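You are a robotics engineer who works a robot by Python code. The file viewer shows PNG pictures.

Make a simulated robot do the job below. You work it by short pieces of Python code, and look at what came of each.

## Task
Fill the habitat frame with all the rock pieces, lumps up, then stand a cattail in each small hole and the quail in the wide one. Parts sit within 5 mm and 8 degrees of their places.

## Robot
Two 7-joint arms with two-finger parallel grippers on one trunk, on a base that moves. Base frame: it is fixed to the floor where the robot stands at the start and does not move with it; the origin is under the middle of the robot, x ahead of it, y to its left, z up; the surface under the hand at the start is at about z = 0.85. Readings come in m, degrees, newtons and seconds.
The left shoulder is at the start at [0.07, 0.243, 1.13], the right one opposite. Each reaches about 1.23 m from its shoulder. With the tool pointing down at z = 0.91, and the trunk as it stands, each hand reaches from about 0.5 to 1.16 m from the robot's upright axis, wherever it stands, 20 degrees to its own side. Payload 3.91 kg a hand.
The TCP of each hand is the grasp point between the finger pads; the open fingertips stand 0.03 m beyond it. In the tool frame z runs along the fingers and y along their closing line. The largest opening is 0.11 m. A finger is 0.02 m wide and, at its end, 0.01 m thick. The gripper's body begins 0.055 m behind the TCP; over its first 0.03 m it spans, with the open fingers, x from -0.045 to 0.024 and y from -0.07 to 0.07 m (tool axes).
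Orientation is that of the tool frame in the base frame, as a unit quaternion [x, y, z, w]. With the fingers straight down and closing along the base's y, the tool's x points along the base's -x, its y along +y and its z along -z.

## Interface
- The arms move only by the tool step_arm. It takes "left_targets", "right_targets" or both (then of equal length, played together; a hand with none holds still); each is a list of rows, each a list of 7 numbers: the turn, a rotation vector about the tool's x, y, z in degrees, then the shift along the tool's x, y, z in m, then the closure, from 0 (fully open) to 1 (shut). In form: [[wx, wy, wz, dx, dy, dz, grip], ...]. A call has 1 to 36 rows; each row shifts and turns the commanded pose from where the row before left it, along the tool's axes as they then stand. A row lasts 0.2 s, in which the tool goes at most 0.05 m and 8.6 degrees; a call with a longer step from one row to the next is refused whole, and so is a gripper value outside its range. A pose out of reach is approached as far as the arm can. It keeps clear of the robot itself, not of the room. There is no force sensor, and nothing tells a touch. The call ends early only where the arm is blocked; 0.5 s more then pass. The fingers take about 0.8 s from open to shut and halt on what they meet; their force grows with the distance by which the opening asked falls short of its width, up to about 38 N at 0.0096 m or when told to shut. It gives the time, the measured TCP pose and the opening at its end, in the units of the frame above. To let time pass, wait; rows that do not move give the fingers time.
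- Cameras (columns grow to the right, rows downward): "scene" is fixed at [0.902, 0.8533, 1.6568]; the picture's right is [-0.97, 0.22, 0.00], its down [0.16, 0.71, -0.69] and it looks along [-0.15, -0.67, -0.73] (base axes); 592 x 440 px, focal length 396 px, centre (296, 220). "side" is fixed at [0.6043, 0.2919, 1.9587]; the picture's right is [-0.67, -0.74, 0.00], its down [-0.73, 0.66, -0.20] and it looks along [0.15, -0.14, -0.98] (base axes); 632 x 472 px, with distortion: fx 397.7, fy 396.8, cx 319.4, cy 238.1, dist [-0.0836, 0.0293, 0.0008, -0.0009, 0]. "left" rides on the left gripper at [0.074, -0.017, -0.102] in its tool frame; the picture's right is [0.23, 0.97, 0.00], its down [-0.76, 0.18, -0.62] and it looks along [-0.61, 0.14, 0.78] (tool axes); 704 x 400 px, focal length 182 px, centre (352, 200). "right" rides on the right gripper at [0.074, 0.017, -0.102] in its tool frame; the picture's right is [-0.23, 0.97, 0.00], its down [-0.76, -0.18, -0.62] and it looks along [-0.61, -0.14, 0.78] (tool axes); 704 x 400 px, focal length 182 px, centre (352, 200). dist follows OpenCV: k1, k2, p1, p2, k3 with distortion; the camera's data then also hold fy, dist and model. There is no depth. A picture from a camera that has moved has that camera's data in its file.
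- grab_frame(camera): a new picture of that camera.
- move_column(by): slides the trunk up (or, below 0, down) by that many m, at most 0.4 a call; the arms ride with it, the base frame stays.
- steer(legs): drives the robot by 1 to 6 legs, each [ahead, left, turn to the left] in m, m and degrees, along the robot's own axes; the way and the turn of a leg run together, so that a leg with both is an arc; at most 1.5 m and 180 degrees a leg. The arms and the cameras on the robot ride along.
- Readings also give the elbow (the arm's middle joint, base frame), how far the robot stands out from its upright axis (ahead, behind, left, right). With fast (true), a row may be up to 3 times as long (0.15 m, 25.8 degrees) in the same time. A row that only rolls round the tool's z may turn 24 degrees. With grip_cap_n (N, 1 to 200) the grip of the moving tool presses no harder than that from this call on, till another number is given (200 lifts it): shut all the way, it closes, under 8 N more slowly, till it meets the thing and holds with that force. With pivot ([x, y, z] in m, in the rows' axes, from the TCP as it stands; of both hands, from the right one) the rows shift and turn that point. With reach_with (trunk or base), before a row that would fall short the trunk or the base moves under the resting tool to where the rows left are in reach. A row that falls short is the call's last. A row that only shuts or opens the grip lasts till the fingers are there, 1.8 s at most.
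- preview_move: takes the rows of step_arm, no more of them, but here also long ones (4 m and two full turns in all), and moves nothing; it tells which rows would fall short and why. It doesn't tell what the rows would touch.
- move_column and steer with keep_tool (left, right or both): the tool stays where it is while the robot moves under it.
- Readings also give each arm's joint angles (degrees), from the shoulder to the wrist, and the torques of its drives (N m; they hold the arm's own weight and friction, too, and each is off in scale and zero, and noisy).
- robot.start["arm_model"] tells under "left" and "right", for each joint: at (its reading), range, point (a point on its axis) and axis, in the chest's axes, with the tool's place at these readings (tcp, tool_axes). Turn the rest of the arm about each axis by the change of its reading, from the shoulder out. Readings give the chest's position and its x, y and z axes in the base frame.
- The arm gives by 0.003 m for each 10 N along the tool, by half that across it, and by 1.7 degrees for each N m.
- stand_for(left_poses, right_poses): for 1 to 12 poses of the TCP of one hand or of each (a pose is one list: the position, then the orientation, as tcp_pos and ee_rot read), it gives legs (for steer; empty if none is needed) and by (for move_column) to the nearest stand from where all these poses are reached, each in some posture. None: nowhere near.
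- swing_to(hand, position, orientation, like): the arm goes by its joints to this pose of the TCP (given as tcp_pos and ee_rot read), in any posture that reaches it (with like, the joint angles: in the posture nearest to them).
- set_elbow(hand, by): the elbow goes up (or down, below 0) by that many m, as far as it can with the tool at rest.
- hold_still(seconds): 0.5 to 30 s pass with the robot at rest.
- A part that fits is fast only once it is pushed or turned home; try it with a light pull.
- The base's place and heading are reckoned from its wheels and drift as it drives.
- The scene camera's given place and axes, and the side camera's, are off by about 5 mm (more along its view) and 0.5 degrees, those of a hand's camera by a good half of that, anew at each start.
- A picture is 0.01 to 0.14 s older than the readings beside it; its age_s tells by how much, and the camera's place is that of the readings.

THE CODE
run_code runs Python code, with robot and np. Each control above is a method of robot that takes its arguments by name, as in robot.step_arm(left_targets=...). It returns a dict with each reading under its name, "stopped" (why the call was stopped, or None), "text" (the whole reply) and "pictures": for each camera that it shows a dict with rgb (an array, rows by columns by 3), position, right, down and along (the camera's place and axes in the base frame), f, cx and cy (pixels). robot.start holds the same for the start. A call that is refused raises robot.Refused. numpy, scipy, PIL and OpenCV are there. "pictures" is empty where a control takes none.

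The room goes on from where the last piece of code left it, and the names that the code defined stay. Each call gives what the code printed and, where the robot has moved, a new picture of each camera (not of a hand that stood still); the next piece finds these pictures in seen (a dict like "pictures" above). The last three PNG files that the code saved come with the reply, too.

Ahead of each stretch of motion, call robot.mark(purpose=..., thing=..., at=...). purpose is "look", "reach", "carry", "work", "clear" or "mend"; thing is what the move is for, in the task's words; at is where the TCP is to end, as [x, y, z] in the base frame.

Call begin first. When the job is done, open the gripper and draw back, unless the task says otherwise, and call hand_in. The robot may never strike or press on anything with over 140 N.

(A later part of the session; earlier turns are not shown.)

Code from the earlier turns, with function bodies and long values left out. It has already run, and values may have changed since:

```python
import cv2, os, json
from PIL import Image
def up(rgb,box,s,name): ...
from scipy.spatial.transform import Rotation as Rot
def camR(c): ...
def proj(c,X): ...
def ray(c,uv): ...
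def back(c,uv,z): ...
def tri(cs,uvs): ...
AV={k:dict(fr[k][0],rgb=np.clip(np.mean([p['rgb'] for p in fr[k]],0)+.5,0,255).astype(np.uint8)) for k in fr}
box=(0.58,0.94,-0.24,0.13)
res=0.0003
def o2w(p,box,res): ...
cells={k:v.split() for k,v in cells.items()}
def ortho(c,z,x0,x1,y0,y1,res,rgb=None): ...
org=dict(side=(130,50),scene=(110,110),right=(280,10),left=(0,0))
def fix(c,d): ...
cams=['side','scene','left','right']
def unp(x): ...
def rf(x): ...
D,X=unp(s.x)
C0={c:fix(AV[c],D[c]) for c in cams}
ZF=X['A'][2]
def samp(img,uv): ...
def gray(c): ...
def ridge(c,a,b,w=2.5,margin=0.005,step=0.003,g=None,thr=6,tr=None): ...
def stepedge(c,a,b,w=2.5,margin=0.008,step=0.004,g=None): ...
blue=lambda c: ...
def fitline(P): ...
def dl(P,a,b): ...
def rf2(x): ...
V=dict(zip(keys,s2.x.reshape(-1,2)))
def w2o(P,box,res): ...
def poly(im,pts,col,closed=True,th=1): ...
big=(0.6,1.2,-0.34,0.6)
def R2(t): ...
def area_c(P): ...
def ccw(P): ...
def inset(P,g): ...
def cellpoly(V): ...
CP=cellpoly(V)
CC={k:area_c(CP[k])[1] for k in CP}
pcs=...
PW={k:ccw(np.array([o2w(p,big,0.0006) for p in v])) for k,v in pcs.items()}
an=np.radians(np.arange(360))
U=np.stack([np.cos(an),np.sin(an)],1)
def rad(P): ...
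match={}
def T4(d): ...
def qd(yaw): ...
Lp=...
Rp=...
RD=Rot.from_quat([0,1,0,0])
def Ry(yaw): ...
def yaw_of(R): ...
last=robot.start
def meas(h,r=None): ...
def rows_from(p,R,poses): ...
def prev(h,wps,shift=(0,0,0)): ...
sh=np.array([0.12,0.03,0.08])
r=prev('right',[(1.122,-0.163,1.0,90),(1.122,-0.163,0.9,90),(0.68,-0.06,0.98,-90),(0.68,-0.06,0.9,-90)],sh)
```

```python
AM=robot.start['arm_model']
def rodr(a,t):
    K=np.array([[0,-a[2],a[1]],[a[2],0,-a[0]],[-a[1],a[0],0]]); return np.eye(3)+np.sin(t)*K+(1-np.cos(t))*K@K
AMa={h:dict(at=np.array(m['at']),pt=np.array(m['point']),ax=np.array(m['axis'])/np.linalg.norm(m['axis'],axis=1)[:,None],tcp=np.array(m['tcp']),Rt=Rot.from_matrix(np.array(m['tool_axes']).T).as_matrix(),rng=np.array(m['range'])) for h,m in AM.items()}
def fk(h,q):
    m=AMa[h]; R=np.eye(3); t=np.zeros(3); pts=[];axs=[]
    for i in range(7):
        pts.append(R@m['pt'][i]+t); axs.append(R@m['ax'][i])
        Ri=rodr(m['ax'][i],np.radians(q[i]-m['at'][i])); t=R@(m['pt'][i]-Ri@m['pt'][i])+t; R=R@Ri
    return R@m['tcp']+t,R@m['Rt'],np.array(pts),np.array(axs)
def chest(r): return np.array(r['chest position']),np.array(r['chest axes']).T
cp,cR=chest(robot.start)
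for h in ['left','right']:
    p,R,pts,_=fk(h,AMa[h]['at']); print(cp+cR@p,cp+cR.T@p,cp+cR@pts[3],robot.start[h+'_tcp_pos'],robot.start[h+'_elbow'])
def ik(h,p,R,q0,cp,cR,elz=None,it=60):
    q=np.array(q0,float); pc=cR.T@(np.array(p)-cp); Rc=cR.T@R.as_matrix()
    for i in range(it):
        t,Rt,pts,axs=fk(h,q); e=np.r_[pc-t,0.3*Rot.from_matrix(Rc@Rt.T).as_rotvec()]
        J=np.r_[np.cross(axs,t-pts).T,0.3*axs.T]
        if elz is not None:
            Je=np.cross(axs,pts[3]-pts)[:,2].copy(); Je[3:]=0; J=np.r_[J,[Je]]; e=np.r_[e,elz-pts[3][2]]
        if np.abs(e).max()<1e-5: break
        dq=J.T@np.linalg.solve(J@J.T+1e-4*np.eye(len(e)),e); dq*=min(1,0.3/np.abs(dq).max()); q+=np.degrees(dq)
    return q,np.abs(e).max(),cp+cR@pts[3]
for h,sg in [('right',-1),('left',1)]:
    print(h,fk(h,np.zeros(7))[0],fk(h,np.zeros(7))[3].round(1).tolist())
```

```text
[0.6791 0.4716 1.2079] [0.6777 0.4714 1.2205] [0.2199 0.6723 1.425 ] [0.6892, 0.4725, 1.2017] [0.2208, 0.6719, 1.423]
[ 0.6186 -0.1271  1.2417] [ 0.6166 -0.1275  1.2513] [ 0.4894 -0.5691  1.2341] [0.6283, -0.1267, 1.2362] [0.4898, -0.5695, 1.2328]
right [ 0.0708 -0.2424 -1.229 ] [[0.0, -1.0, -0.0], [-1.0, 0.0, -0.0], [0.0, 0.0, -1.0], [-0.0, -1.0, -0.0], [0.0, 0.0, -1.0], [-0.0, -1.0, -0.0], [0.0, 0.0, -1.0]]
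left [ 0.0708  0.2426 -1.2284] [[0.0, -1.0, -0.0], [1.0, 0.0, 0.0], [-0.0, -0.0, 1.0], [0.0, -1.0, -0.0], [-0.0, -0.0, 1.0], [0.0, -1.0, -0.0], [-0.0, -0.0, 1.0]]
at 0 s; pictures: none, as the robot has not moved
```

```python
np.set_printoptions(precision=1,suppress=True,linewidth=170)
cRn=Rot.from_euler('y',0.0163).as_matrix()
def tab(h,pts,base,dz,els):
    cpn=np.array([0.018+base[0],base[1],1.129+dz]); q0=np.array([102,41,-69.5,113,-69,111,-102.])
    for n,p in pts.items():
        out=''
        for el in els:
            q,e,E=ik(h,p,Ry(0),q0 if h=='right' else q0,cpn,cRn,elz=el)
            ok=(q[:6]>AMa[h]['rng'][:6,0]+3).all() and (q[:6]<AMa[h]['rng'][:6,1]-3).all() and e<1e-3
            out+=' | '+(' ' if ok else 'X')+str(np.round(q).astype(int))
        print(n,out)
Rpts={k:np.r_[area_c(PW[k])[1],0.9] for k in 'hijklmn'}; Rpts.update({c:np.r_[CC[c],0.905] for c in [5,9,14,8,6,2,12]})
Lpts={k:np.r_[area_c(PW[k])[1],0.9] for k in 'abcdefg'}; Lpts.update({c:np.r_[CC[c],0.905] for c in [11,7,10,3,13,4,1]}); Lpts['k1']=(0.686,0.219,1.02); Lpts['k1u']=(0.686,0.219,1.22); Lpts['4u']=(0.84,-0.13,1.22);Lpts['au']=(1.11,.38,1.1)
for dz in [0,0.1]:
    print(dz); tab('right',Rpts,(0.12,0.03),dz,[0.0,0.1,0.2]); tab('left',Lpts,(0.12,0.03),dz,[0.0,0.1,0.2])
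```

```text
0
h  |  [  90   18  -93   81  -90   87 -117] |  [ 102   15 -112   81  -76   74 -118] |  [ 114    8 -131   81  -57   60 -125]
i  |  [  90   17  -93   65  -89   87 -132] |  [ 102   14 -117   65  -69   73 -135] | X[ 114    3 -147   65  -37   59 -147]
j  |  [  90   31  -93   87  -91   87 -124] |  [ 103   29 -113   87  -78   74 -126] |  [ 115   21 -134   87  -62   61 -131]
k  |  [  90   27  -93   63  -89   86 -144] |  [ 103   23 -121   63  -67   73 -147] | X[ 115   11 -154   63  -33   59 -160]
l  |  [  90   40  -93   86  -90   86 -134] |  [ 104   37 -116   86  -77   74 -135] |  [ 117   29 -138   86  -61   60 -141]
m  |  [  90   54  -94  109  -92   86 -125] |  [ 108   51 -117  109  -84   74 -126] |  [ 122   43 -138  109  -74   61 -129]
n  |  [  90   64  -94  122  -93   86 -122] |  [ 113   61 -122  122  -87   74 -123] |  [ 129   53 -143  122  -80   61 -124]
5  |  [  90   48  -93  119  -92   87 -109] |  [ 106   45 -112  119  -86   75 -109] |  [ 120   39 -130  119  -79   62 -111]
9  |  [ 90  32 -94 128 -93  87 -83] |  [ 103   30 -107  128  -88   75  -83] |  [ 115   25 -119  128  -83   63  -84]
14  |  [ 90  36 -93 124 -93  87 -92] |  [ 103   34 -108  124  -87   75  -92] |  [ 116   29 -122  124  -81   62  -93]
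8  |  [ 90  42 -94 130 -93  87 -92] |  [ 104   40 -110  130  -88   75  -92] |  [ 118   35 -124  130  -83   63  -93]
6  |  [  90   54  -94  126  -93   87 -107] |  [ 108   51 -114  126  -88   75 -107] |  [ 122   44 -132  126  -82   62 -109]
2  |  [  90   33  -93  110  -92   87 -103] |  [ 103   31 -109  110  -84   75 -103] |  [ 115   25 -124  110  -75   62 -106]
12  |  [ 90  36 -93 116 -92  87 -99] |  [ 103   33 -109  116  -85   75  -99] |  [ 116   28 -124  116  -78   62 -101]
a  |  [  89   37  -93   64  -89   86 -154] |  [ 104   34 -123   64  -68   73 -156] | X[ 116   21 -157   64  -35   59 -169]
b  |  [  89   52  -93   75  -90   86 -157] |  [ 107   49 -123   75  -73   73 -159] | X[ 121   38 -153   75  -51   60 -167]
c  |  [  89   70  -93  102  -91   86 -147] |  [ 118   65 -129  102  -82   74 -148] | X[ 133   55 -154  102  -70   61 -152]
d  |  [  89   72  -93  119  -92   86 -133] |  [ 120   68 -130  119  -86   74 -134] | X[ 137   58 -153  119  -79   61 -136]
e  |  [  90   78  -95  134  -94   86 -124] |  [ 129   72 -138  134  -90   74 -123] | X[ 145   62 -159  134  -85   62 -124]
f  |  [  89   31  -93   75  -90   87 -136] |  [ 103   28 -116   75  -74   74 -138] |  [ 115   19 -141   75  -51   60 -145]
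g  |  [  89   38  -93   95  -91   87 -123] |  [ 104   36 -113   95  -80   74 -124] |  [ 116   29 -133   95  -67   61 -128]
11  |  [ 89  34 -93 118 -92  87 -96] |  [ 103   32 -108  118  -86   75  -96] |  [ 115   27 -122  118  -79   62  -98]
7  |  [ 90  16 -93 113 -92  87 -84] |  [ 101   15 -104  113  -85   75  -84] |  [ 113   10 -116  113  -76   62  -86]
10  |  [ 90  36 -93 125 -93  87 -91] |  [ 103   34 -108  125  -87   75  -91] |  [ 116   29 -122  125  -81   62  -93]
3  |  [ 89  20 -93 102 -92  87 -98] |  [ 101   18 -107  102  -82   75  -98] |  [ 113   13 -121  102  -71   62 -102]
13  |  [ 90  22 -93 111 -92  87 -90] |  [ 101   20 -106  111  -84   75  -91] |  [ 113   15 -119  111  -76   62  -93]
4  |  [ 89  13 -92  95 -91  87 -98] |  [ 101   11 -107   95  -80   75  -99] |  [ 113    6 -121   95  -67   62 -103]
1  |  [  89   33  -93  113  -92   87 -100] |  [ 103   31 -108  113  -85   75 -100] |  [ 115   25 -123  113  -76   62 -103]
k1  |  [  88   55  -76  131  -84  100 -103] |  [ 107   55  -98  131  -79   88 -105] |  [ 125   51 -119  131  -74   76 -107]
k1u  | X[ 86  43 -48 123 -70 124 -96] |  [ 103   50  -69  123  -66  110 -102] |  [ 123   52  -93  123  -61   98 -108]
4u  | X[ 87   3 -53  87 -97 126 -99] |  [ 99   9 -69  87 -83 112 -99] |  [ 111   12  -86   87  -70   99 -102]
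au  |  [  87   34  -62   62 -105  111 -156] |  [ 102   36  -93   62  -83   97 -154] |  [ 117   32 -124   62  -61   84 -159]
0.1
h  |  [  91   16 -106   79  -87   75 -117] |  [ 102   10 -125   79  -70   61 -120] | X[ 115   -3 -150   79  -39   45 -135]
i  |  [  91   15 -108   63  -81   74 -134] |  [ 103    8 -135   63  -55   60 -140] | X[ 115  -15 -179   65    7   45 -170]
j  |  [  91   30 -105   85  -89   75 -125] |  [ 103   24 -126   85  -74   61 -127] | X[ 115   12 -149   85  -50   46 -137]
k  |  [  91   25 -109   61  -81   74 -145] |  [ 103   17 -139   61  -53   60 -152] | X[ 114   -4 -181   64    3   45 -179]
l  |  [  91   38 -106   84  -88   75 -134] |  [ 105   33 -129   84  -73   61 -137] | X[ 116   20 -153   84  -48   46 -147]
m  |  [  91   52 -106  107  -94   75 -125] |  [ 108   46 -129  107  -86   62 -125] | X[ 120   36 -148  107  -73   47 -128]
n  |  [  92   62 -108  120  -98   75 -122] |  [ 112   56 -133  120  -92   62 -120] | X[ 125   45 -152  120  -84   48 -121]
5  |  [  91   46 -106  117  -97   76 -108] |  [ 106   41 -125  117  -91   63 -107] |  [ 118   32 -141  117  -82   49 -108]
9  |  [  91   30 -107  126 -100   76  -82] |  [ 103   25 -120  126  -95   64  -80] |  [ 115   17 -132  126  -90   49  -80]
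14  |  [  91   34 -107  122  -99   76  -91] |  [ 104   29 -121  122  -93   63  -90] |  [ 115   21 -135  122  -86   49  -90]
8  |  [  91   40 -108  128 -101   76  -91] |  [ 105   35 -123  128  -96   64  -89] |  [ 116   27 -137  128  -91   49  -88]
6  |  [  91   51 -107  124  -99   76 -106] |  [ 107   46 -127  124  -94   63 -105] |  [ 120   37 -143  124  -88   49 -104]
2  |  [  91   31 -105  109  -95   76 -102] |  [ 103   26 -121  109  -86   63 -102] |  [ 115   18 -136  109  -75   48 -105]
12  |  [  91   34 -106  115  -96   76  -98] |  [ 104   29 -121  115  -89   63  -98] |  [ 115   20 -136  115  -80   49  -99]
a  |  [  91   35 -108   61  -81   74 -155] |  [ 104   27 -141   61  -54   60 -161] | X[ 114   10 -176   64  -11   45 -181]
b  |  [  91   50 -107   73  -85   74 -158] |  [ 107   43 -138   73  -65   61 -162] | X[ 117   24 -174   73  -23   45 -182]
c  |  [  91   68 -106  100  -92   75 -147] |  [ 115   61 -139  100  -82   62 -148] | X[ 127   48 -162  100  -67   47 -153]
d  |  [  92   70 -108  117  -97   75 -133] |  [ 117   63 -140  117  -91   62 -132] | X[ 130   52 -160  117  -82   48 -133]
e  |  [  93   75 -112  132 -102   75 -122] | X[ 122   67 -146  132  -99   63 -120] | X[ 134   55 -164  132  -95   48 -118]
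f  |  [  90   29 -106   73  -85   75 -136] |  [ 103   23 -131   73  -66   61 -140] | X[ 115    5 -164   73  -24   45 -160]
g  |  [  90   36 -105   93  -91   75 -123] |  [ 104   31 -125   93  -79   62 -124] | X[ 116   20 -146   93  -60   47 -131]
11  |  [  90   33 -106  117  -97   76  -95] |  [ 103   28 -120  117  -90   63  -94] |  [ 115   20 -135  117  -82   49  -95]
7  |  [  90   14 -105  111  -96   76  -83] |  [ 102   10 -117  111  -88   63  -83] |  [ 113    3 -129  111  -77   48  -85]
10  |  [  91   34 -106  123  -99   76  -90] |  [ 103   29 -121  123  -93   63  -89] |  [ 115   21 -134  123  -87   49  -89]
3  |  [  90   18 -104  101  -93   76  -98] |  [ 102   14 -119  101  -83   63  -98] |  [ 114    6 -134  101  -68   48 -103]
13  |  [  90   20 -105  110  -95   76  -90] |  [ 102   15 -118  110  -87   63  -89] |  [ 114    8 -131  110  -76   48  -92]
4  |  [  90   11 -104   93  -91   76  -98] |  [ 102    7 -119   93  -79   62  -99] |  [ 114   -2 -135   93  -60   47 -106]
1  |  [  90   31 -105  111  -95   76 -100] |  [ 103   26 -120  111  -88   63  -99] |  [ 115   18 -135  111  -77   48 -102]
k1  |  [  89   56  -91  132  -92   89 -103] |  [ 108   53 -113  132  -88   77 -103] |  [ 124   47 -131  132  -83   64 -104]
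k1u  |  [  86   51  -62  128  -76  111 -100] |  [ 105   54  -84  128  -72   99 -104] |  [ 125   53 -107  128  -67   87 -109]
4u  | X[ 88   9 -67  92 -92 113 -98] |  [ 99  12 -82  92 -81 100 -99] |  [ 112   12  -97   92  -69   87 -102]
au  |  [  88   37  -78   64  -96   98 -153] |  [ 103   37 -108   64  -76   85 -154] |  [ 117   29 -138   64  -53   72 -161]
at 0 s; pictures: none, as the robot has not moved
```

```python
np.set_printoptions(precision=4,suppress=True,linewidth=170)
def show(r,hs=('left','right')):
    print('t',r['t'],'stopped',r['stopped'])
    for h in hs:
        p,R=meas(h,r); print(h,p,'yaw %.2f'%yaw_of(R),'zaxis',R.as_matrix()[:,2],'w',r[h+'_width'],r[h+'_joint angles'],'elbow',r[h+'_elbow'])
def snap(cam,n=4):
    rs=[robot.grab_frame(camera=cam) for i in range(n)]
    ps=[r['pictures'][cam] for r in rs]
    c=dict(ps[-1],rgb=np.clip(np.mean([p['rgb'] for p in ps],0)+.5,0,255).astype(np.uint8)); c['name']=cam
    if cam+'_tcp_pos' in rs[-1]: c['tcp'],c['R']=meas(cam,rs[-1]); c['w']=rs[-1][cam+'_width']
    return c
for k in AV: AV[k]['name']=k
robot.mark(purpose='reach',thing='rock pieces',at=[0.748,-0.067,1.336])
last=robot.move_column(by=0.1); show(last)
last=robot.steer(legs=[[0.12,0.06,0]]); print(last['text'])
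B1={k:snap(k,6) for k in cams}
print(B1['right'].keys())
```

```text
t 1.8 stopped None
left [0.6902 0.4731 1.2998] yaw 0.00 zaxis [-0.002 -0.002 -1.   ] w 0.1098 [-21.3, 125.6, 27.9, 103.7, 122.3, -84.2, 27.4] elbow [0.2207, 0.6696, 1.5256]
right [ 0.6298 -0.1257  1.3352] yaw 0.00 zaxis [-0.004 -0.002 -1.   ] w 0.11 [102.1, 40.8, -69.5, 113.3, -69.4, 111.7, -101.9] elbow [0.491, -0.5667, 1.3327]
t: 4.1
left_tcp_pos: [0.8119, 0.5333, 1.2998]
left_ee_rot: [0.002, 1.0, 0.0, -0.001]
left_width: 0.1098
left_joint angles: [-21.3, 125.6, 27.9, 103.7, 122.3, -84.2, 27.4]
left_joint torques: [30.68, 27.8, 15.67, -8.02, -0.19, -0.02, -0.26]
left_elbow: [0.3393, 0.7339, 1.5248]
right_tcp_pos: [0.7507, -0.0651, 1.3347]
right_ee_rot: [0.001, 1.0, -0.002, -0.002]
right_width: 0.11
right_joint angles: [102.1, 40.8, -69.5, 113.3, -69.4, 111.7, -101.9]
right_joint torques: [43.23, -2.01, 15.09, -7.26, 0.23, 0.14, -0.01]
right_elbow: [0.612, -0.511, 1.334]
trunk travel left (down, up): [-0.676, 0.264]
robot x, y, heading: [0.1214, 0.0591, -0.1]
stands out: [0.746, 0.27, 0.774, 0.657]
chest position: [0.1329, 0.0633, 1.2296]
chest axes: [[1.0, -0.0015, -0.0092], [0.0015, 1.0, -0.002], [0.0092, 0.002, 1.0]]
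dict_keys(['position', 'right', 'down', 'along', 'f', 'cx', 'cy', 'age_s', 'rgb', 'name'])
at 4 s; pictures: scene, right, left, side
```

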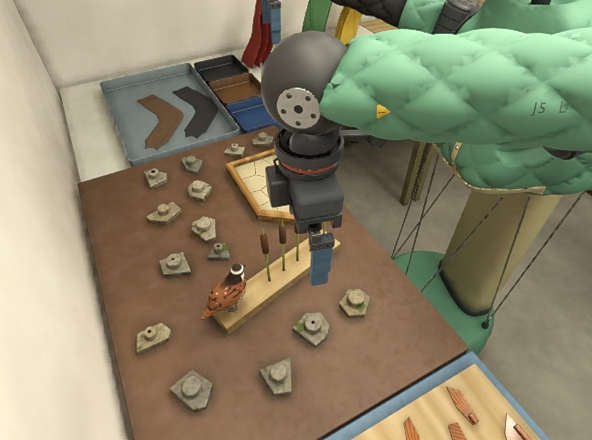

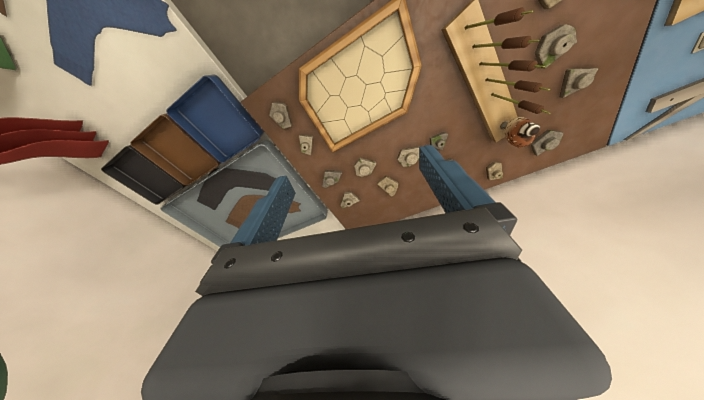

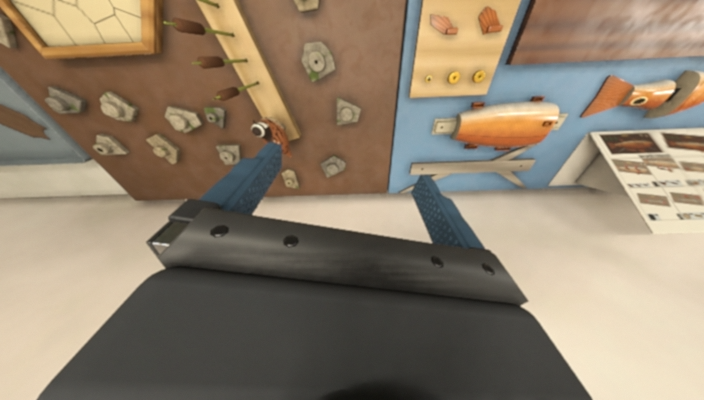

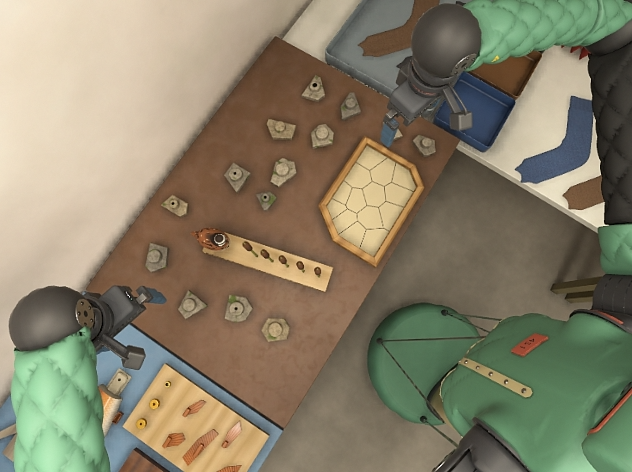

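```python
def snap(cam,n=4):
    ps=[robot.grab_frame(camera=cam)['pictures'][cam] for i in range(n)]
    c=dict(ps[-1],rgb=np.clip(np.mean([p['rgb'] for p in ps],0)+.5,0,255).astype(np.uint8)); c['name']=cam
    if cam in('left','right'): c['tcp'],c['R']=meas(cam); c['w']=last[cam+'_width']
    return c
for h in ['left','right']:
    B1[h]['tcp'],B1[h]['R']=meas(h); B1[h]['w']=.11
    AV[h]['tcp'],AV[h]['R']=meas(h,robot.start); AV[h]['w']=.11
cmd={h:dict(p=meas(h)[0],R=meas(h)[1],yaw=yaw_of(meas(h)[1]),g=0.0) for h in ['left','right']}
def G(w): return float(np.clip(1-w/0.11,0,1))
def dense(pts,rad):
    pts=[np.array(p,float) for p in pts]; out=[pts[0]]
    def seg(a,b): return [a+(b-a)*t for t in np.linspace(0,1,30)[1:]]
    for i in range(1,len(pts)-1):
        a,b,c=pts[i-1],pts[i],pts[i+1]; la,lc=np.linalg.norm(b-a),np.linalg.norm(c-b)
        ra=min(rad,la*(0.8 if i==1 else .5)); rc=min(rad,lc*(0.8 if i==len(pts)-2 else .5))
        p0=b+(a-b)/max(la,1e-9)*ra; p2=b+(c-b)/max(lc,1e-9)*rc
        out+=seg(out[-1],p0); out+=[(1-t)**2*p0+2*t*(1-t)*b+t*t*p2 for t in np.linspace(0,1,30)[1:]]
    out+=seg(out[-1],pts[-1]); return np.array(out)
def plan(h,pts,yaw=None,g=None,v=0.045,w=8.0,rad=0.06,yspan=(0.0,1.0),gspan=(0.0,1.0),tilt=None,ramp=2.0):
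    c=cmd[h]; P=dense([c['p']]+list(pts),rad); s=np.r_[0,np.cumsum(np.linalg.norm(np.diff(P,axis=0),axis=1))]; L=s[-1]
    u=np.linspace(0,1,400)
    P=np.stack([np.interp(u*L,s,P[:,i]) for i in range(3)],1) if L>1e-7 else np.tile(P[0],(400,1))
    yaw=c['yaw'] if yaw is None else yaw; g=c['g'] if g is None else g
    fy=np.clip((u-yspan[0])/(yspan[1]-yspan[0]),0,1); fg=np.clip((u-gspan[0])/(gspan[1]-gspan[0]),0,1)
    t0=(c['R']*Ry(c['yaw']).inv()).as_rotvec(); t1=np.zeros(3) if tilt is None else np.array(tilt)
    dang=np.hypot(abs(yaw-c['yaw']),np.degrees(np.linalg.norm(t1-t0)))
    cost=np.r_[0,np.cumsum(np.maximum(np.maximum(L/399/v,np.diff(fy)*dang/w),1e-6))]; T=cost[-1]
    n=max(2,int(np.ceil(T+ramp))); 
    while True:
        k=np.arange(n)+.5; vel=np.minimum(1,np.minimum(k,n-k)/max(ramp,1e-6)); 
        if T/vel.sum()*vel.max()<=1.0001: break
        n+=1
    cc=np.cumsum(vel)/vel.sum()*T; poses=[]
    for x in cc:
        uu=np.interp(x,cost,u); f=np.interp(uu,u,fy)
        poses.append((np.array([np.interp(uu,u,P[:,i]) for i in range(3)]),Rot.from_rotvec(t0+(t1-t0)*f)*Ry(c['yaw']+(yaw-c['yaw'])*f),c['g']+(g-c['g'])*np.interp(uu,u,fg)))
    return poses,yaw
def run(h,poses,yaw,check=True,verbose=True,**kw):
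    global last
    c=cmd[h]; rows=rows_from(c['p'],c['R'],poses)
    if check and len(rows)<=36:
        pr=robot.preview_move(**{h+'_targets':rows})
        if any('fall short' in k for k in pr): raise RuntimeError(pr['text'])
    for i in range(0,len(rows),36):
        last=robot.step_arm(**{h+'_targets':rows[i:i+36]},**kw)
        if last['stopped']: print('STOPPED',last['text']); break
    c['p'],c['R'],c['g']=poses[-1]; c['yaw']=yaw
    p,R=meas(h)
    if verbose: print(h,len(rows),'rows t=%.1f'%last['t'],'pos',p,'err mm',np.round((p-c['p'])*1000,1),'rot err',np.round(np.degrees((R*c['R'].inv()).as_rotvec()),2),'w',last[h+'_width'],'q',last[h+'_joint angles'],'elbow',last[h+'_elbow'])
    if last['stopped']: raise RuntimeError('stopped')
def go(h,pts,yaw=None,g=None,cap=None,**kw):
    poses,y=plan(h,pts,yaw,g,**kw); run(h,poses,y,**({} if cap is None else dict(grip_cap_n=cap)))
poses,y=plan('right',[(0.864,-0.245,1.06),(0.864,-0.245,0.945)],10,G(0.045),rad=0.1)
print(robot.preview_move(right_targets=rows_from(cmd['right']['p'],cmd['right']['R'],poses)))
robot.mark(purpose='reach',thing='rock piece',at=[0.864,-0.245,0.903])
run('right',poses,y,check=False)
H1=snap('right',6)
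up(H1['rgb'],(200,40,520,260),5,'a.png')
```

```text
{'stopped': None, 'text': 'every row is in reach', 'every row is in reach': '', 'pictures': {}}
right 13 rows t=8.2 pos [ 0.8643 -0.2466  0.9451] err mm [ 0.3 -1.6  0.1] rot err [-0.01  0.11  0.1 ] w 0.045 q [86.0, 56.5, -94.3, 107.9, -94.7, 83.1, -138.3] elbow [0.5171, -0.6134, 1.2048]
at 8 s; pictures: scene, right, side, a.png
```

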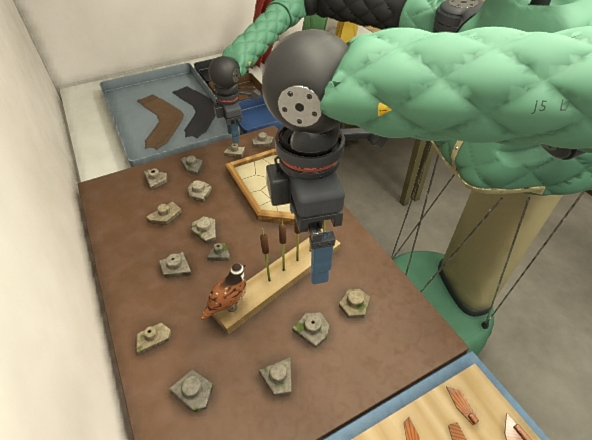

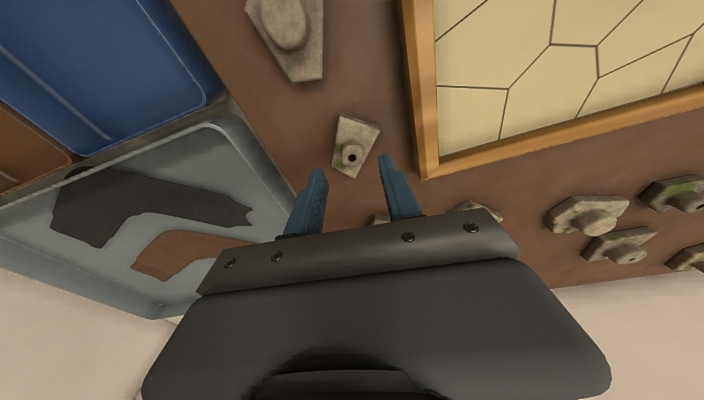

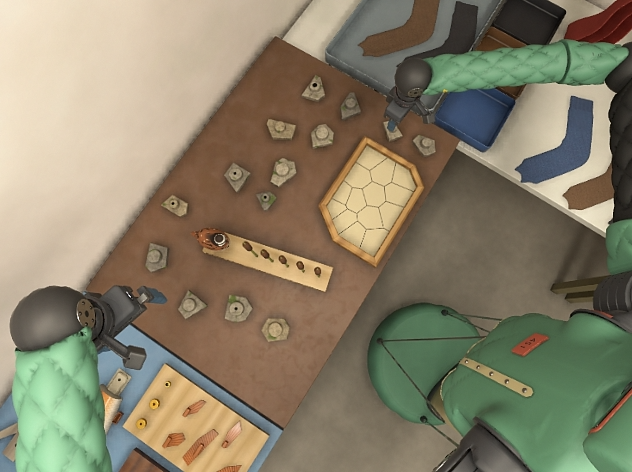

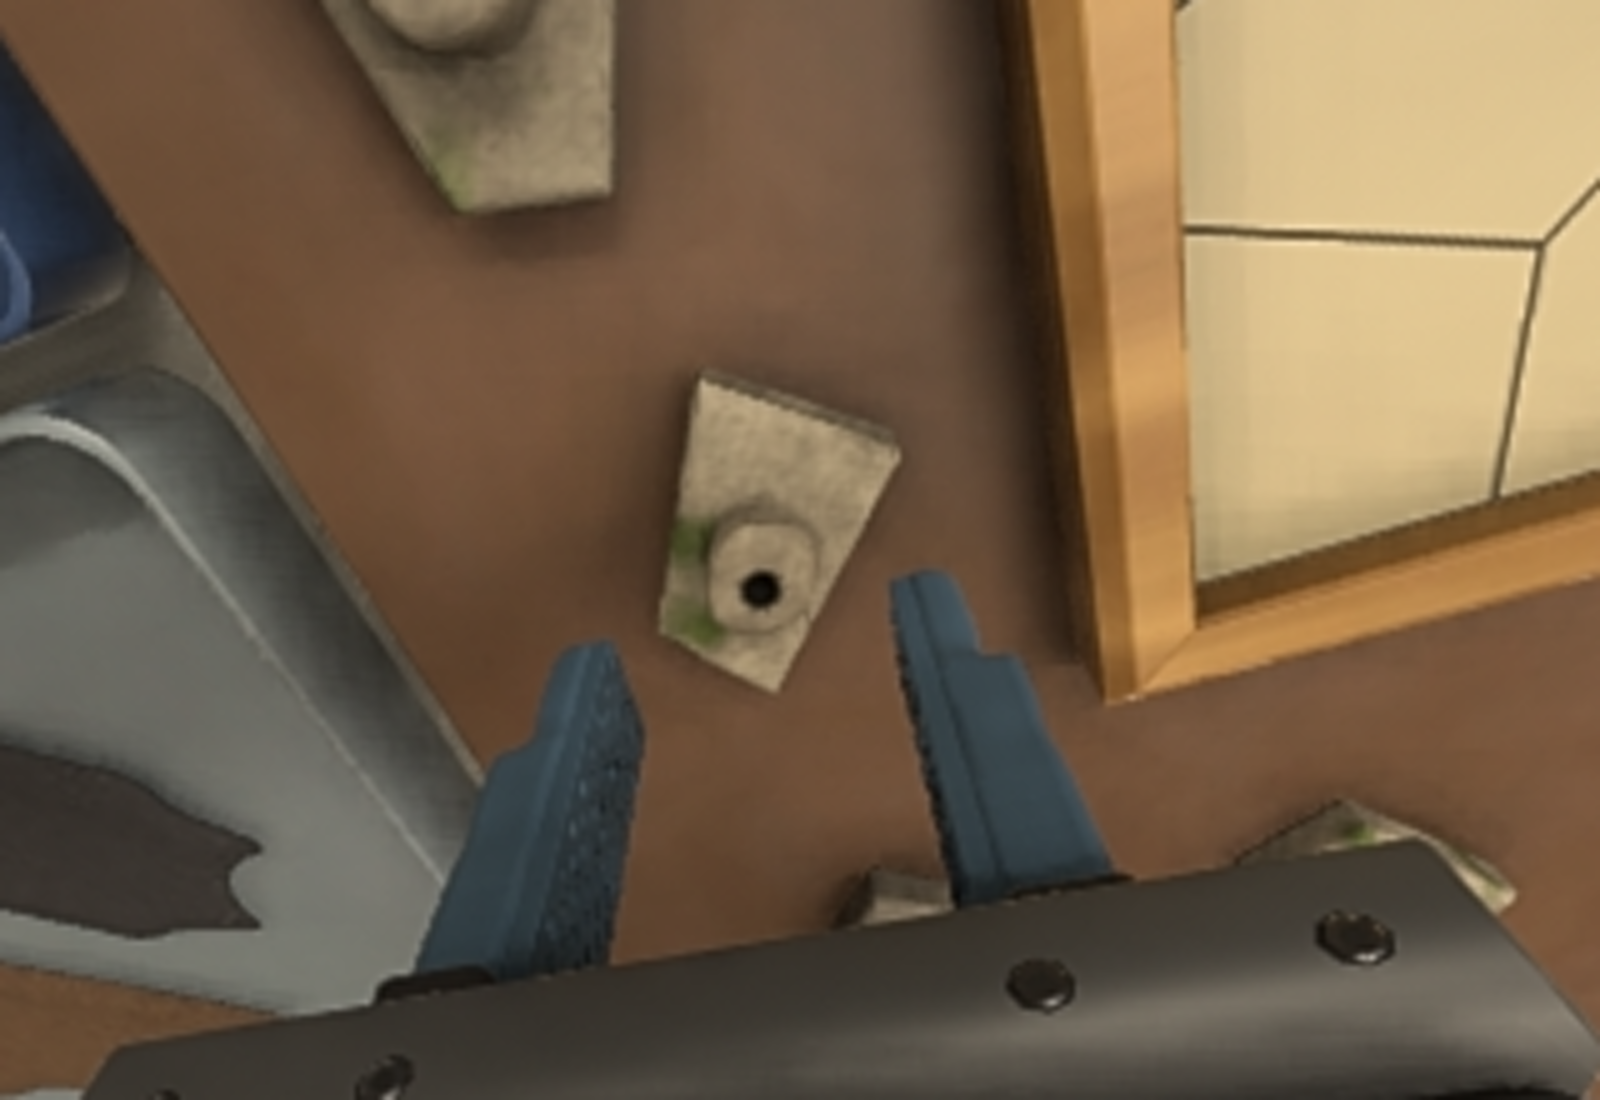

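```python
c=fix(H1,D['right'])
bx=(0.72,0.92,-0.34,-0.08)
im=ortho(c,0.881,*bx,0.0002); Image.fromarray(im).save('a.png')
im=ortho(c,ZF,0.68,0.92,-0.3,0.05,0.00025)
for k in CP: poly(im,w2o(CP[k],(0.68,0.92,-0.3,0.05),0.00025),(255,0,0))
Image.fromarray(im).save('b.png')
im=ortho(fix(B1['right'],D['right']),ZF,*box,res)
for k in CP: poly(im,w2o(CP[k],box,res),(255,0,0))
Image.fromarray(im).save('c.png')
```

```text
at 8 s; pictures: a.png, b.png, c.png
```

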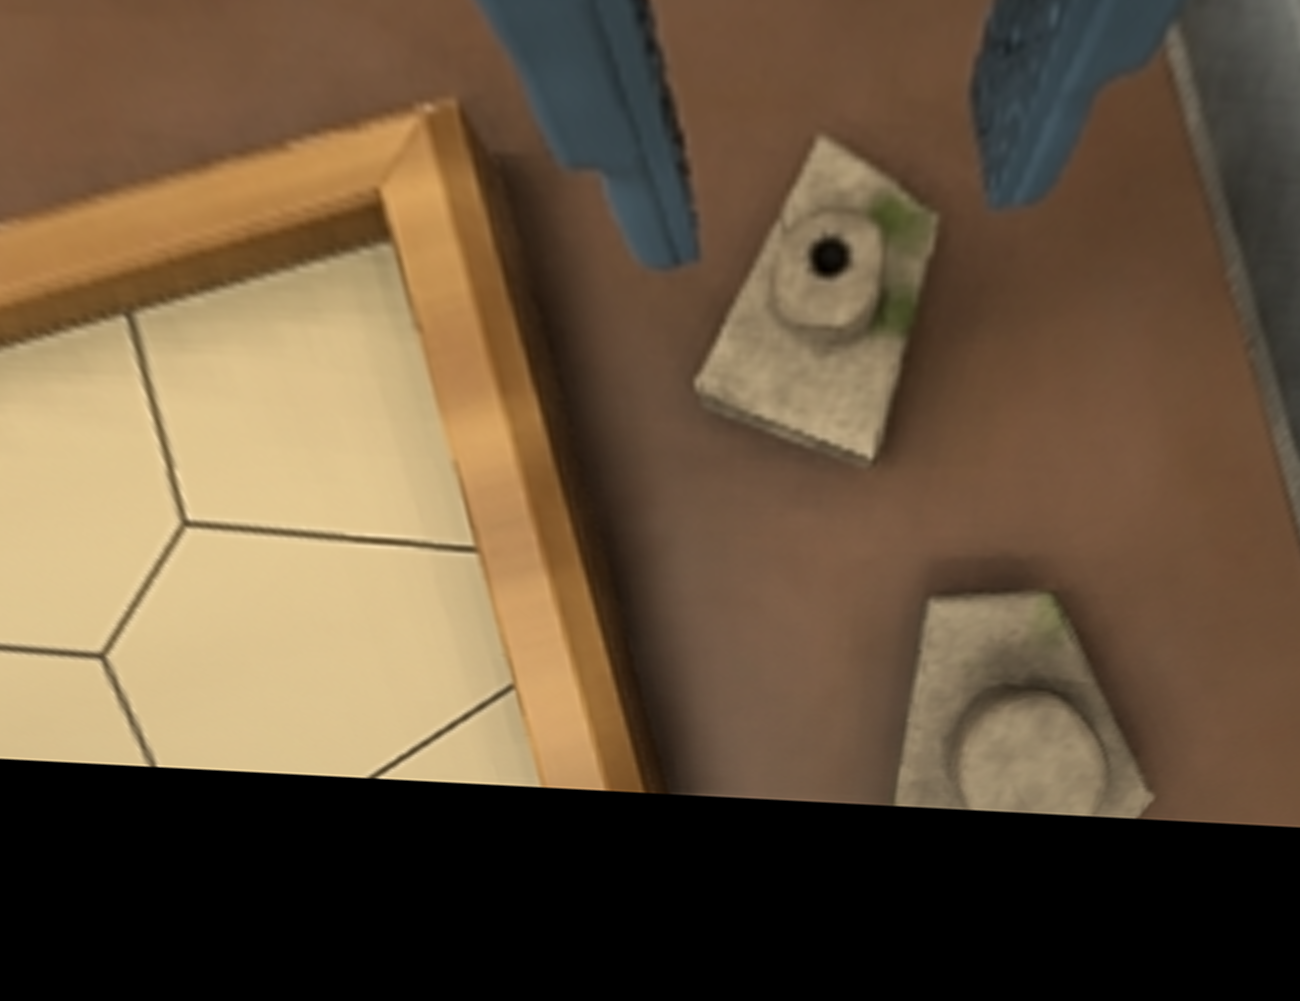

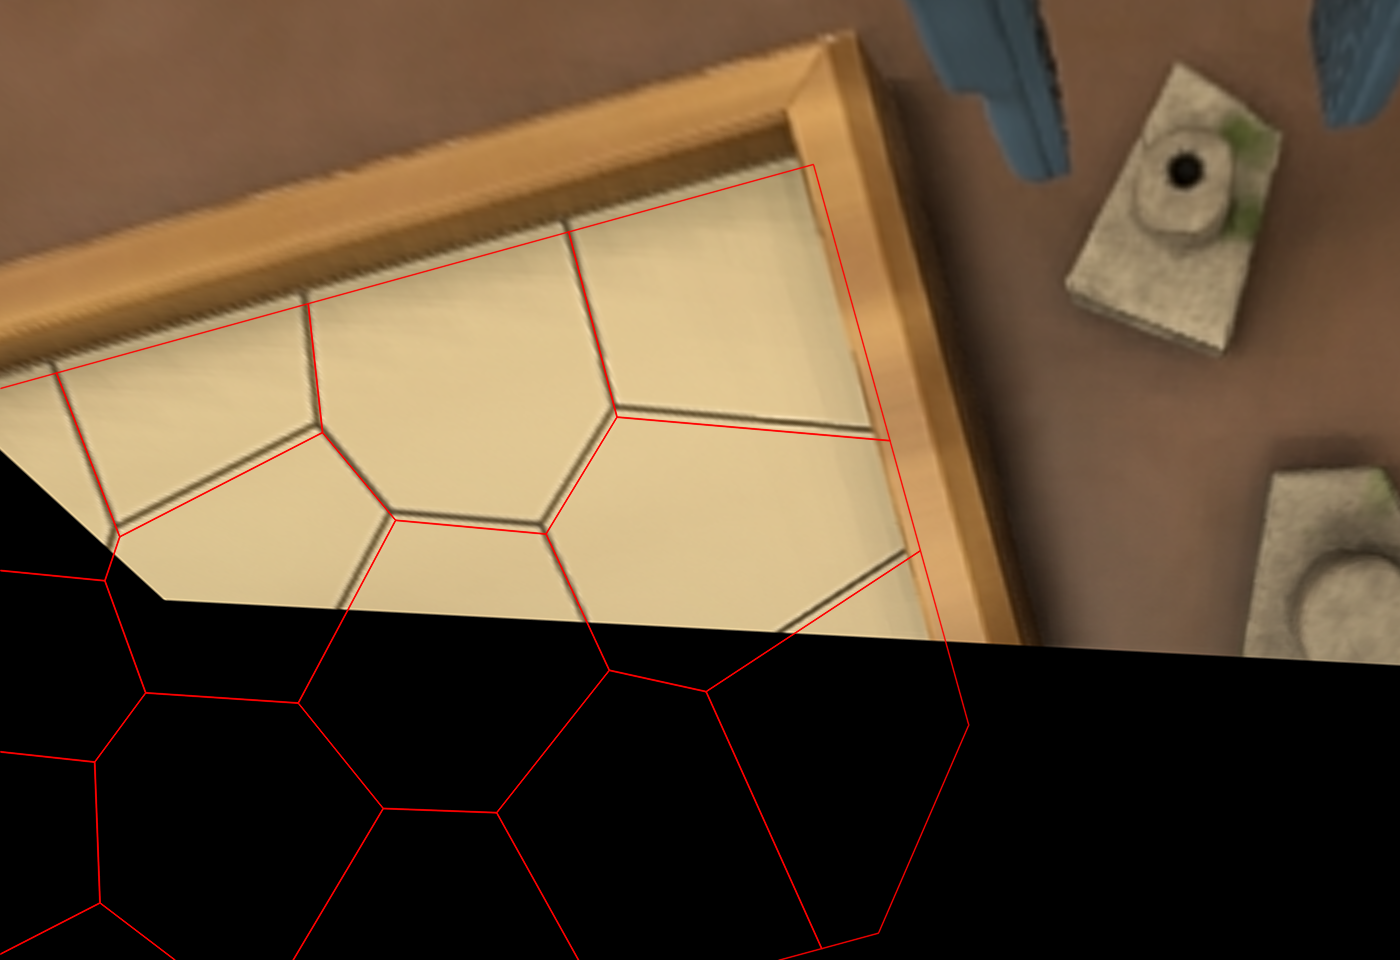

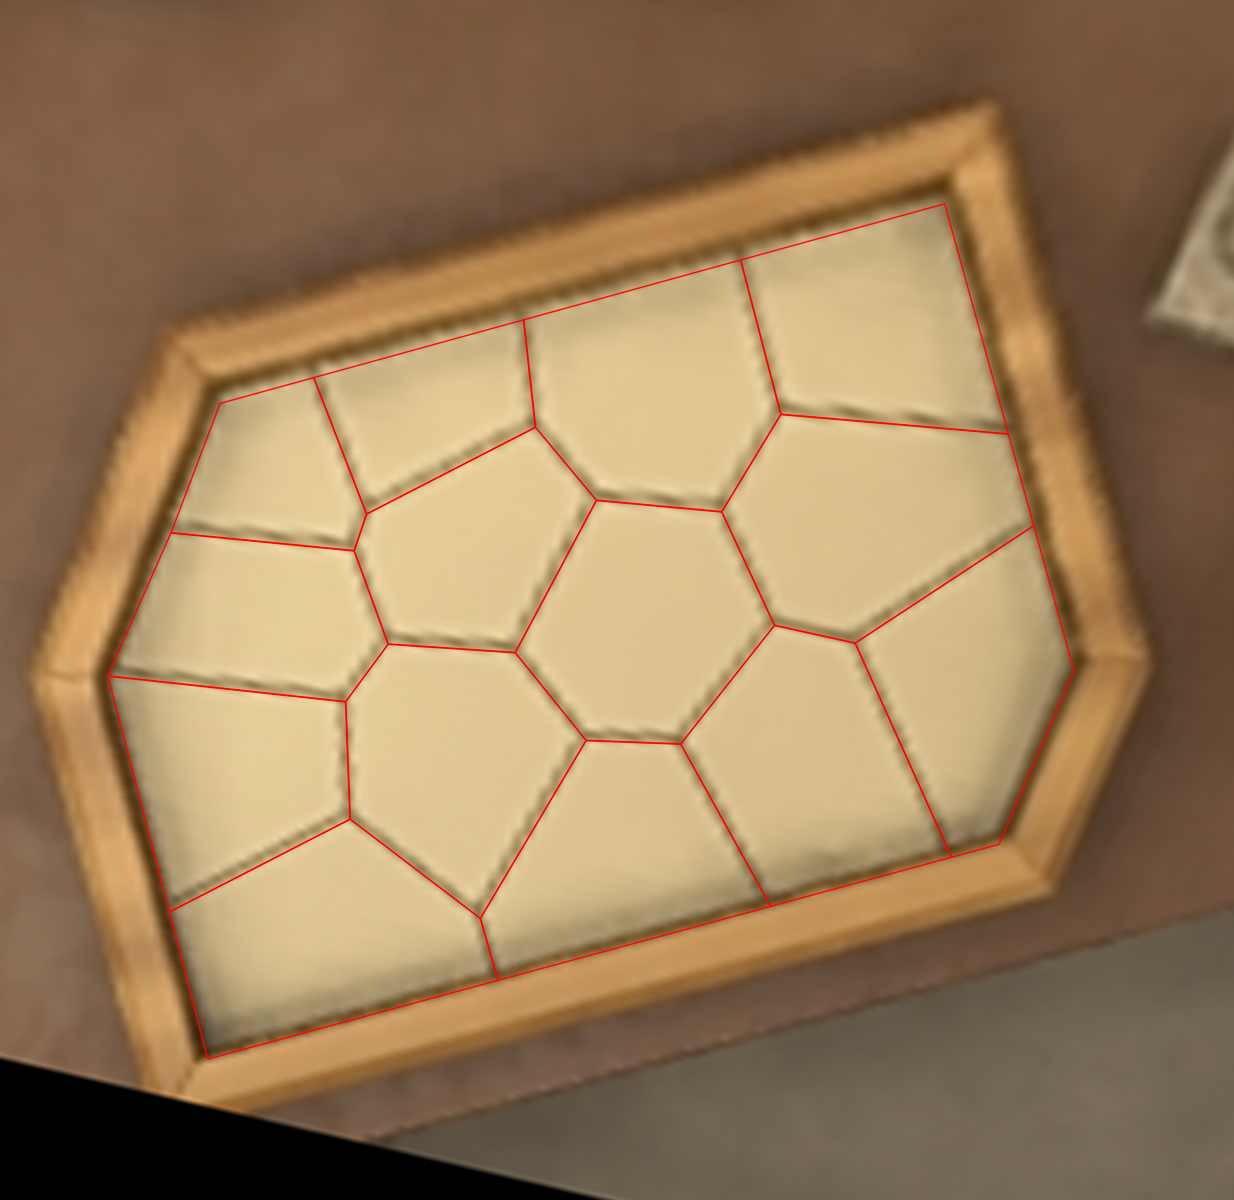

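```python
def toolpts(c,P): return c['tcp']+c['R'].apply(np.array(P,float))
def fingerpic(c,d,s=14):
    cc=fix(c,d); ims=[]
    for sg in(-1,1):
        w=c['w']/2; u=proj(cc,toolpts(c,[(0,sg*(w+.004),0.02)]))[0]; x0,y0=int(u[0])-26,int(u[1])-24
        im=cv2.resize(np.ascontiguousarray(c['rgb'][y0:y0+56,x0:x0+52]),None,fx=s,fy=s,interpolation=cv2.INTER_CUBIC)
        im=(255*(im/255.)**.7).astype(np.uint8)
        for P in ([(.01,sg*w,-.03),(.01,sg*w,.03),(-.01,sg*w,.03),(-.01,sg*w,-.03)],[(.01,sg*w,.03),(.01,sg*(w+.01),.03),(.01,sg*(w+.01),0.01)]):
            poly(im,(proj(cc,toolpts(c,P))-(x0,y0))*s-.5,(255,0,0),False)
        print(sg,x0,y0); ims.append(im)
    return np.hstack(ims)
Image.fromarray(fingerpic(H1,np.zeros(6))).save('a.png')
Image.fromarray(fingerpic(B1['right'],np.zeros(6))).save('b.png')
Image.fromarray(fingerpic(B1['left'],np.zeros(6))).save('c.png')
for c in (H1,B1['right'],AV['right'],B1['left']): print(c['R'].inv().apply(c['position']-c['tcp']),c['R'].inv().apply(camR(c)).ravel())
```

```text
-1 294 159
1 359 146
-1 255 167
1 402 137
-1 248 138
1 395 168
[ 0.0741  0.0172 -0.104 ] [-0.2285  0.9736 -0.0017 -0.7602 -0.1795 -0.6244 -0.6082 -0.1414  0.7811]
[ 0.0724  0.0177 -0.1018] [-0.2269  0.9739 -0.0017 -0.7609 -0.1784 -0.6238 -0.6078 -0.1403  0.7816]
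[ 0.0733  0.0176 -0.1016] [-0.2273  0.9738 -0.0007 -0.7615 -0.1782 -0.6232 -0.607  -0.1411  0.7821]
[ 0.0732 -0.0172 -0.1019] [ 0.229   0.9734  0.0028 -0.7609  0.1808 -0.6231 -0.6071  0.1406  0.7821]
at 8 s; pictures: a.png, b.png, c.png
```

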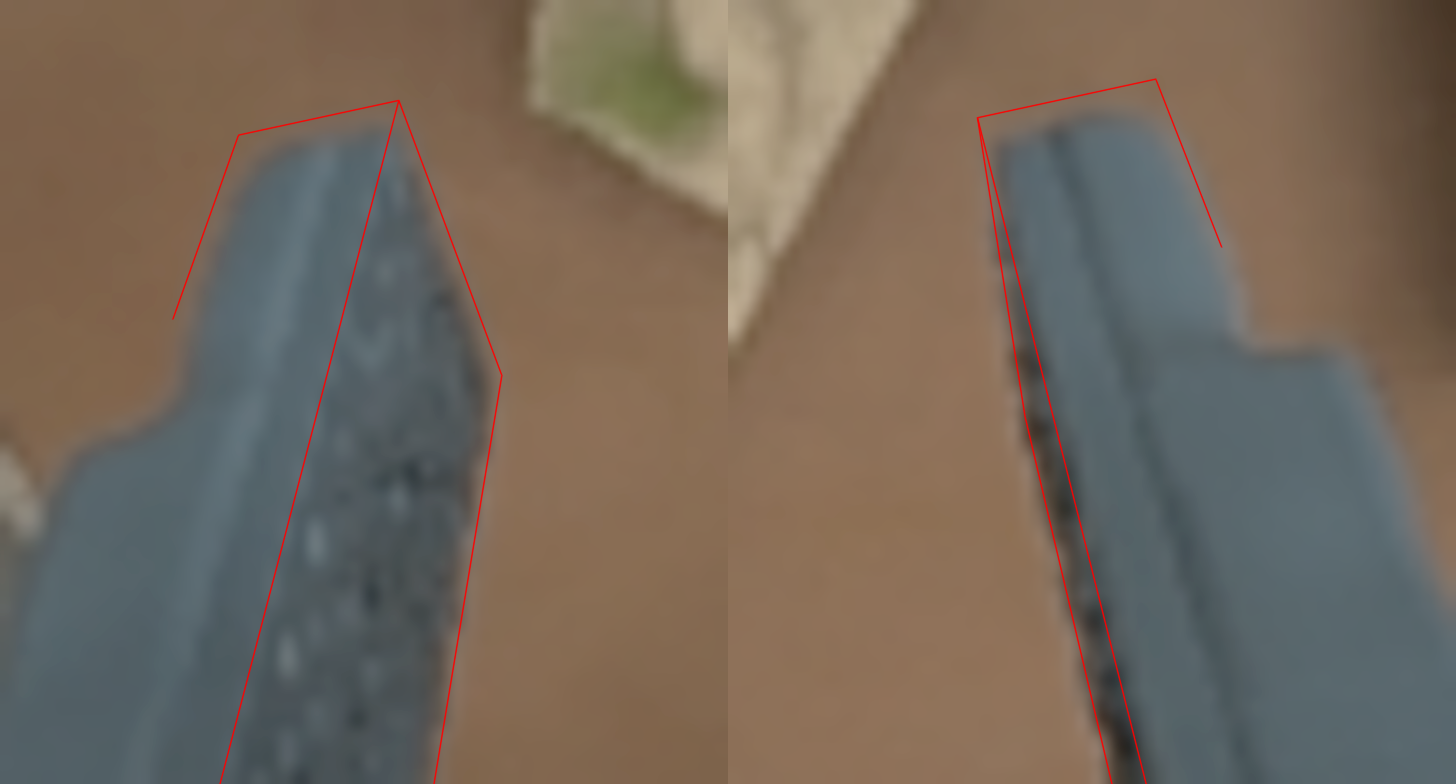

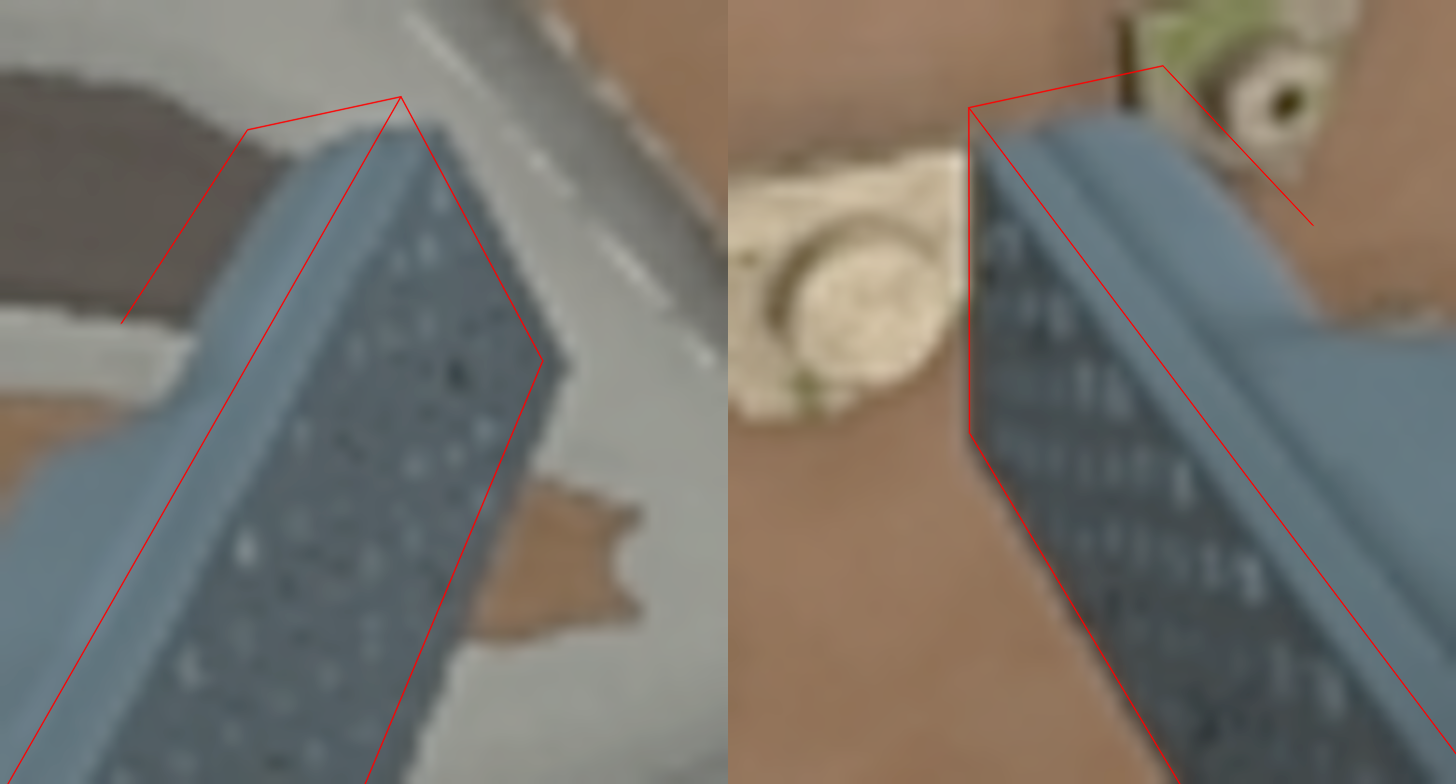

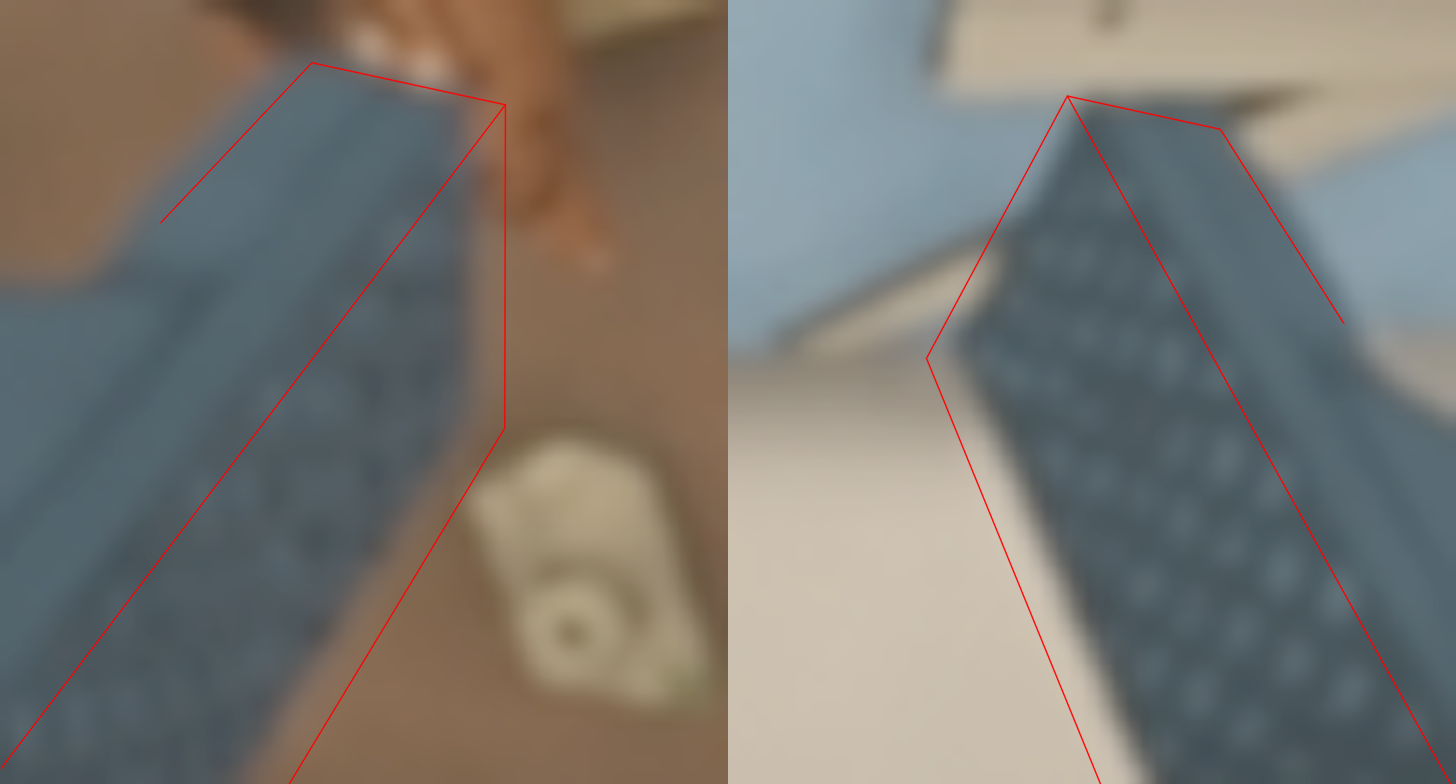

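```python
r=robot.grab_frame(camera='right'); print(r.keys(),r['text'])
print(last['text'], last['pictures'].keys())
for p in [r['pictures']['right'],seen['right'],H1]+list(last['pictures'].values()): print(p['position'],p['along'],p['age_s'])
for h in ['left','right']:
    c=robot.start['pictures'][h]; p,R=meas(h,robot.start); print(R.inv().apply(c['position']-p))
```

```text
dict_keys(['stopped', 'text', 'taken', 'pictures']) taken
t: 8.2
left_tcp_pos: [0.8103, 0.5323, 1.3006]
left_ee_rot: [0.002, 1.0, 0.0, 0.0]
left_width: 0.1098
left_joint angles: [-21.2, 125.6, 28.0, 103.5, 122.4, -84.3, 27.3]
left_joint torques: [29.58, 28.08, 15.09, -7.87, -0.12, 0.03, -0.15]
left_elbow: [0.3423, 0.7345, 1.5247]
right_tcp_pos: [0.8643, -0.2466, 0.9451]
right_ee_rot: [-0.088, 0.996, 0.0, -0.001]
right_width: 0.045
right_joint angles: [86.0, 56.5, -94.3, 107.9, -94.7, 83.1, -138.3]
right_joint torques: [42.34, 3.16, 18.14, -0.17, 0.45, 0.03, 0.07]
right_elbow: [0.5171, -0.6134, 1.2048]
right joints allow a turn about the tool's z of: [310.0, -30.0]
trunk travel left (down, up): [-0.676, 0.264]
robot x, y, heading: [0.1212, 0.059, -0.1]
stands out: [0.803, 0.27, 0.772, 0.758]
chest position: [0.1302, 0.0614, 1.2279]
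chest axes: [[1.0, -0.0015, -0.0082], [0.0015, 1.0, -0.0005], [0.0082, 0.0005, 1.0]] dict_keys([])
[ 0.7885 -0.2426  1.0493] [ 0.622  -0.0327 -0.7823] 0.029
[ 0.7885 -0.2426  1.0493] [ 0.622  -0.0327 -0.7823] 0.029
[ 0.7885 -0.2426  1.0493] [ 0.622  -0.0327 -0.7823] 0.029
[ 0.0734 -0.0175 -0.102 ]
[ 0.0733  0.0176 -0.1016]
at 8 s; pictures: none, as the robot has not moved
```

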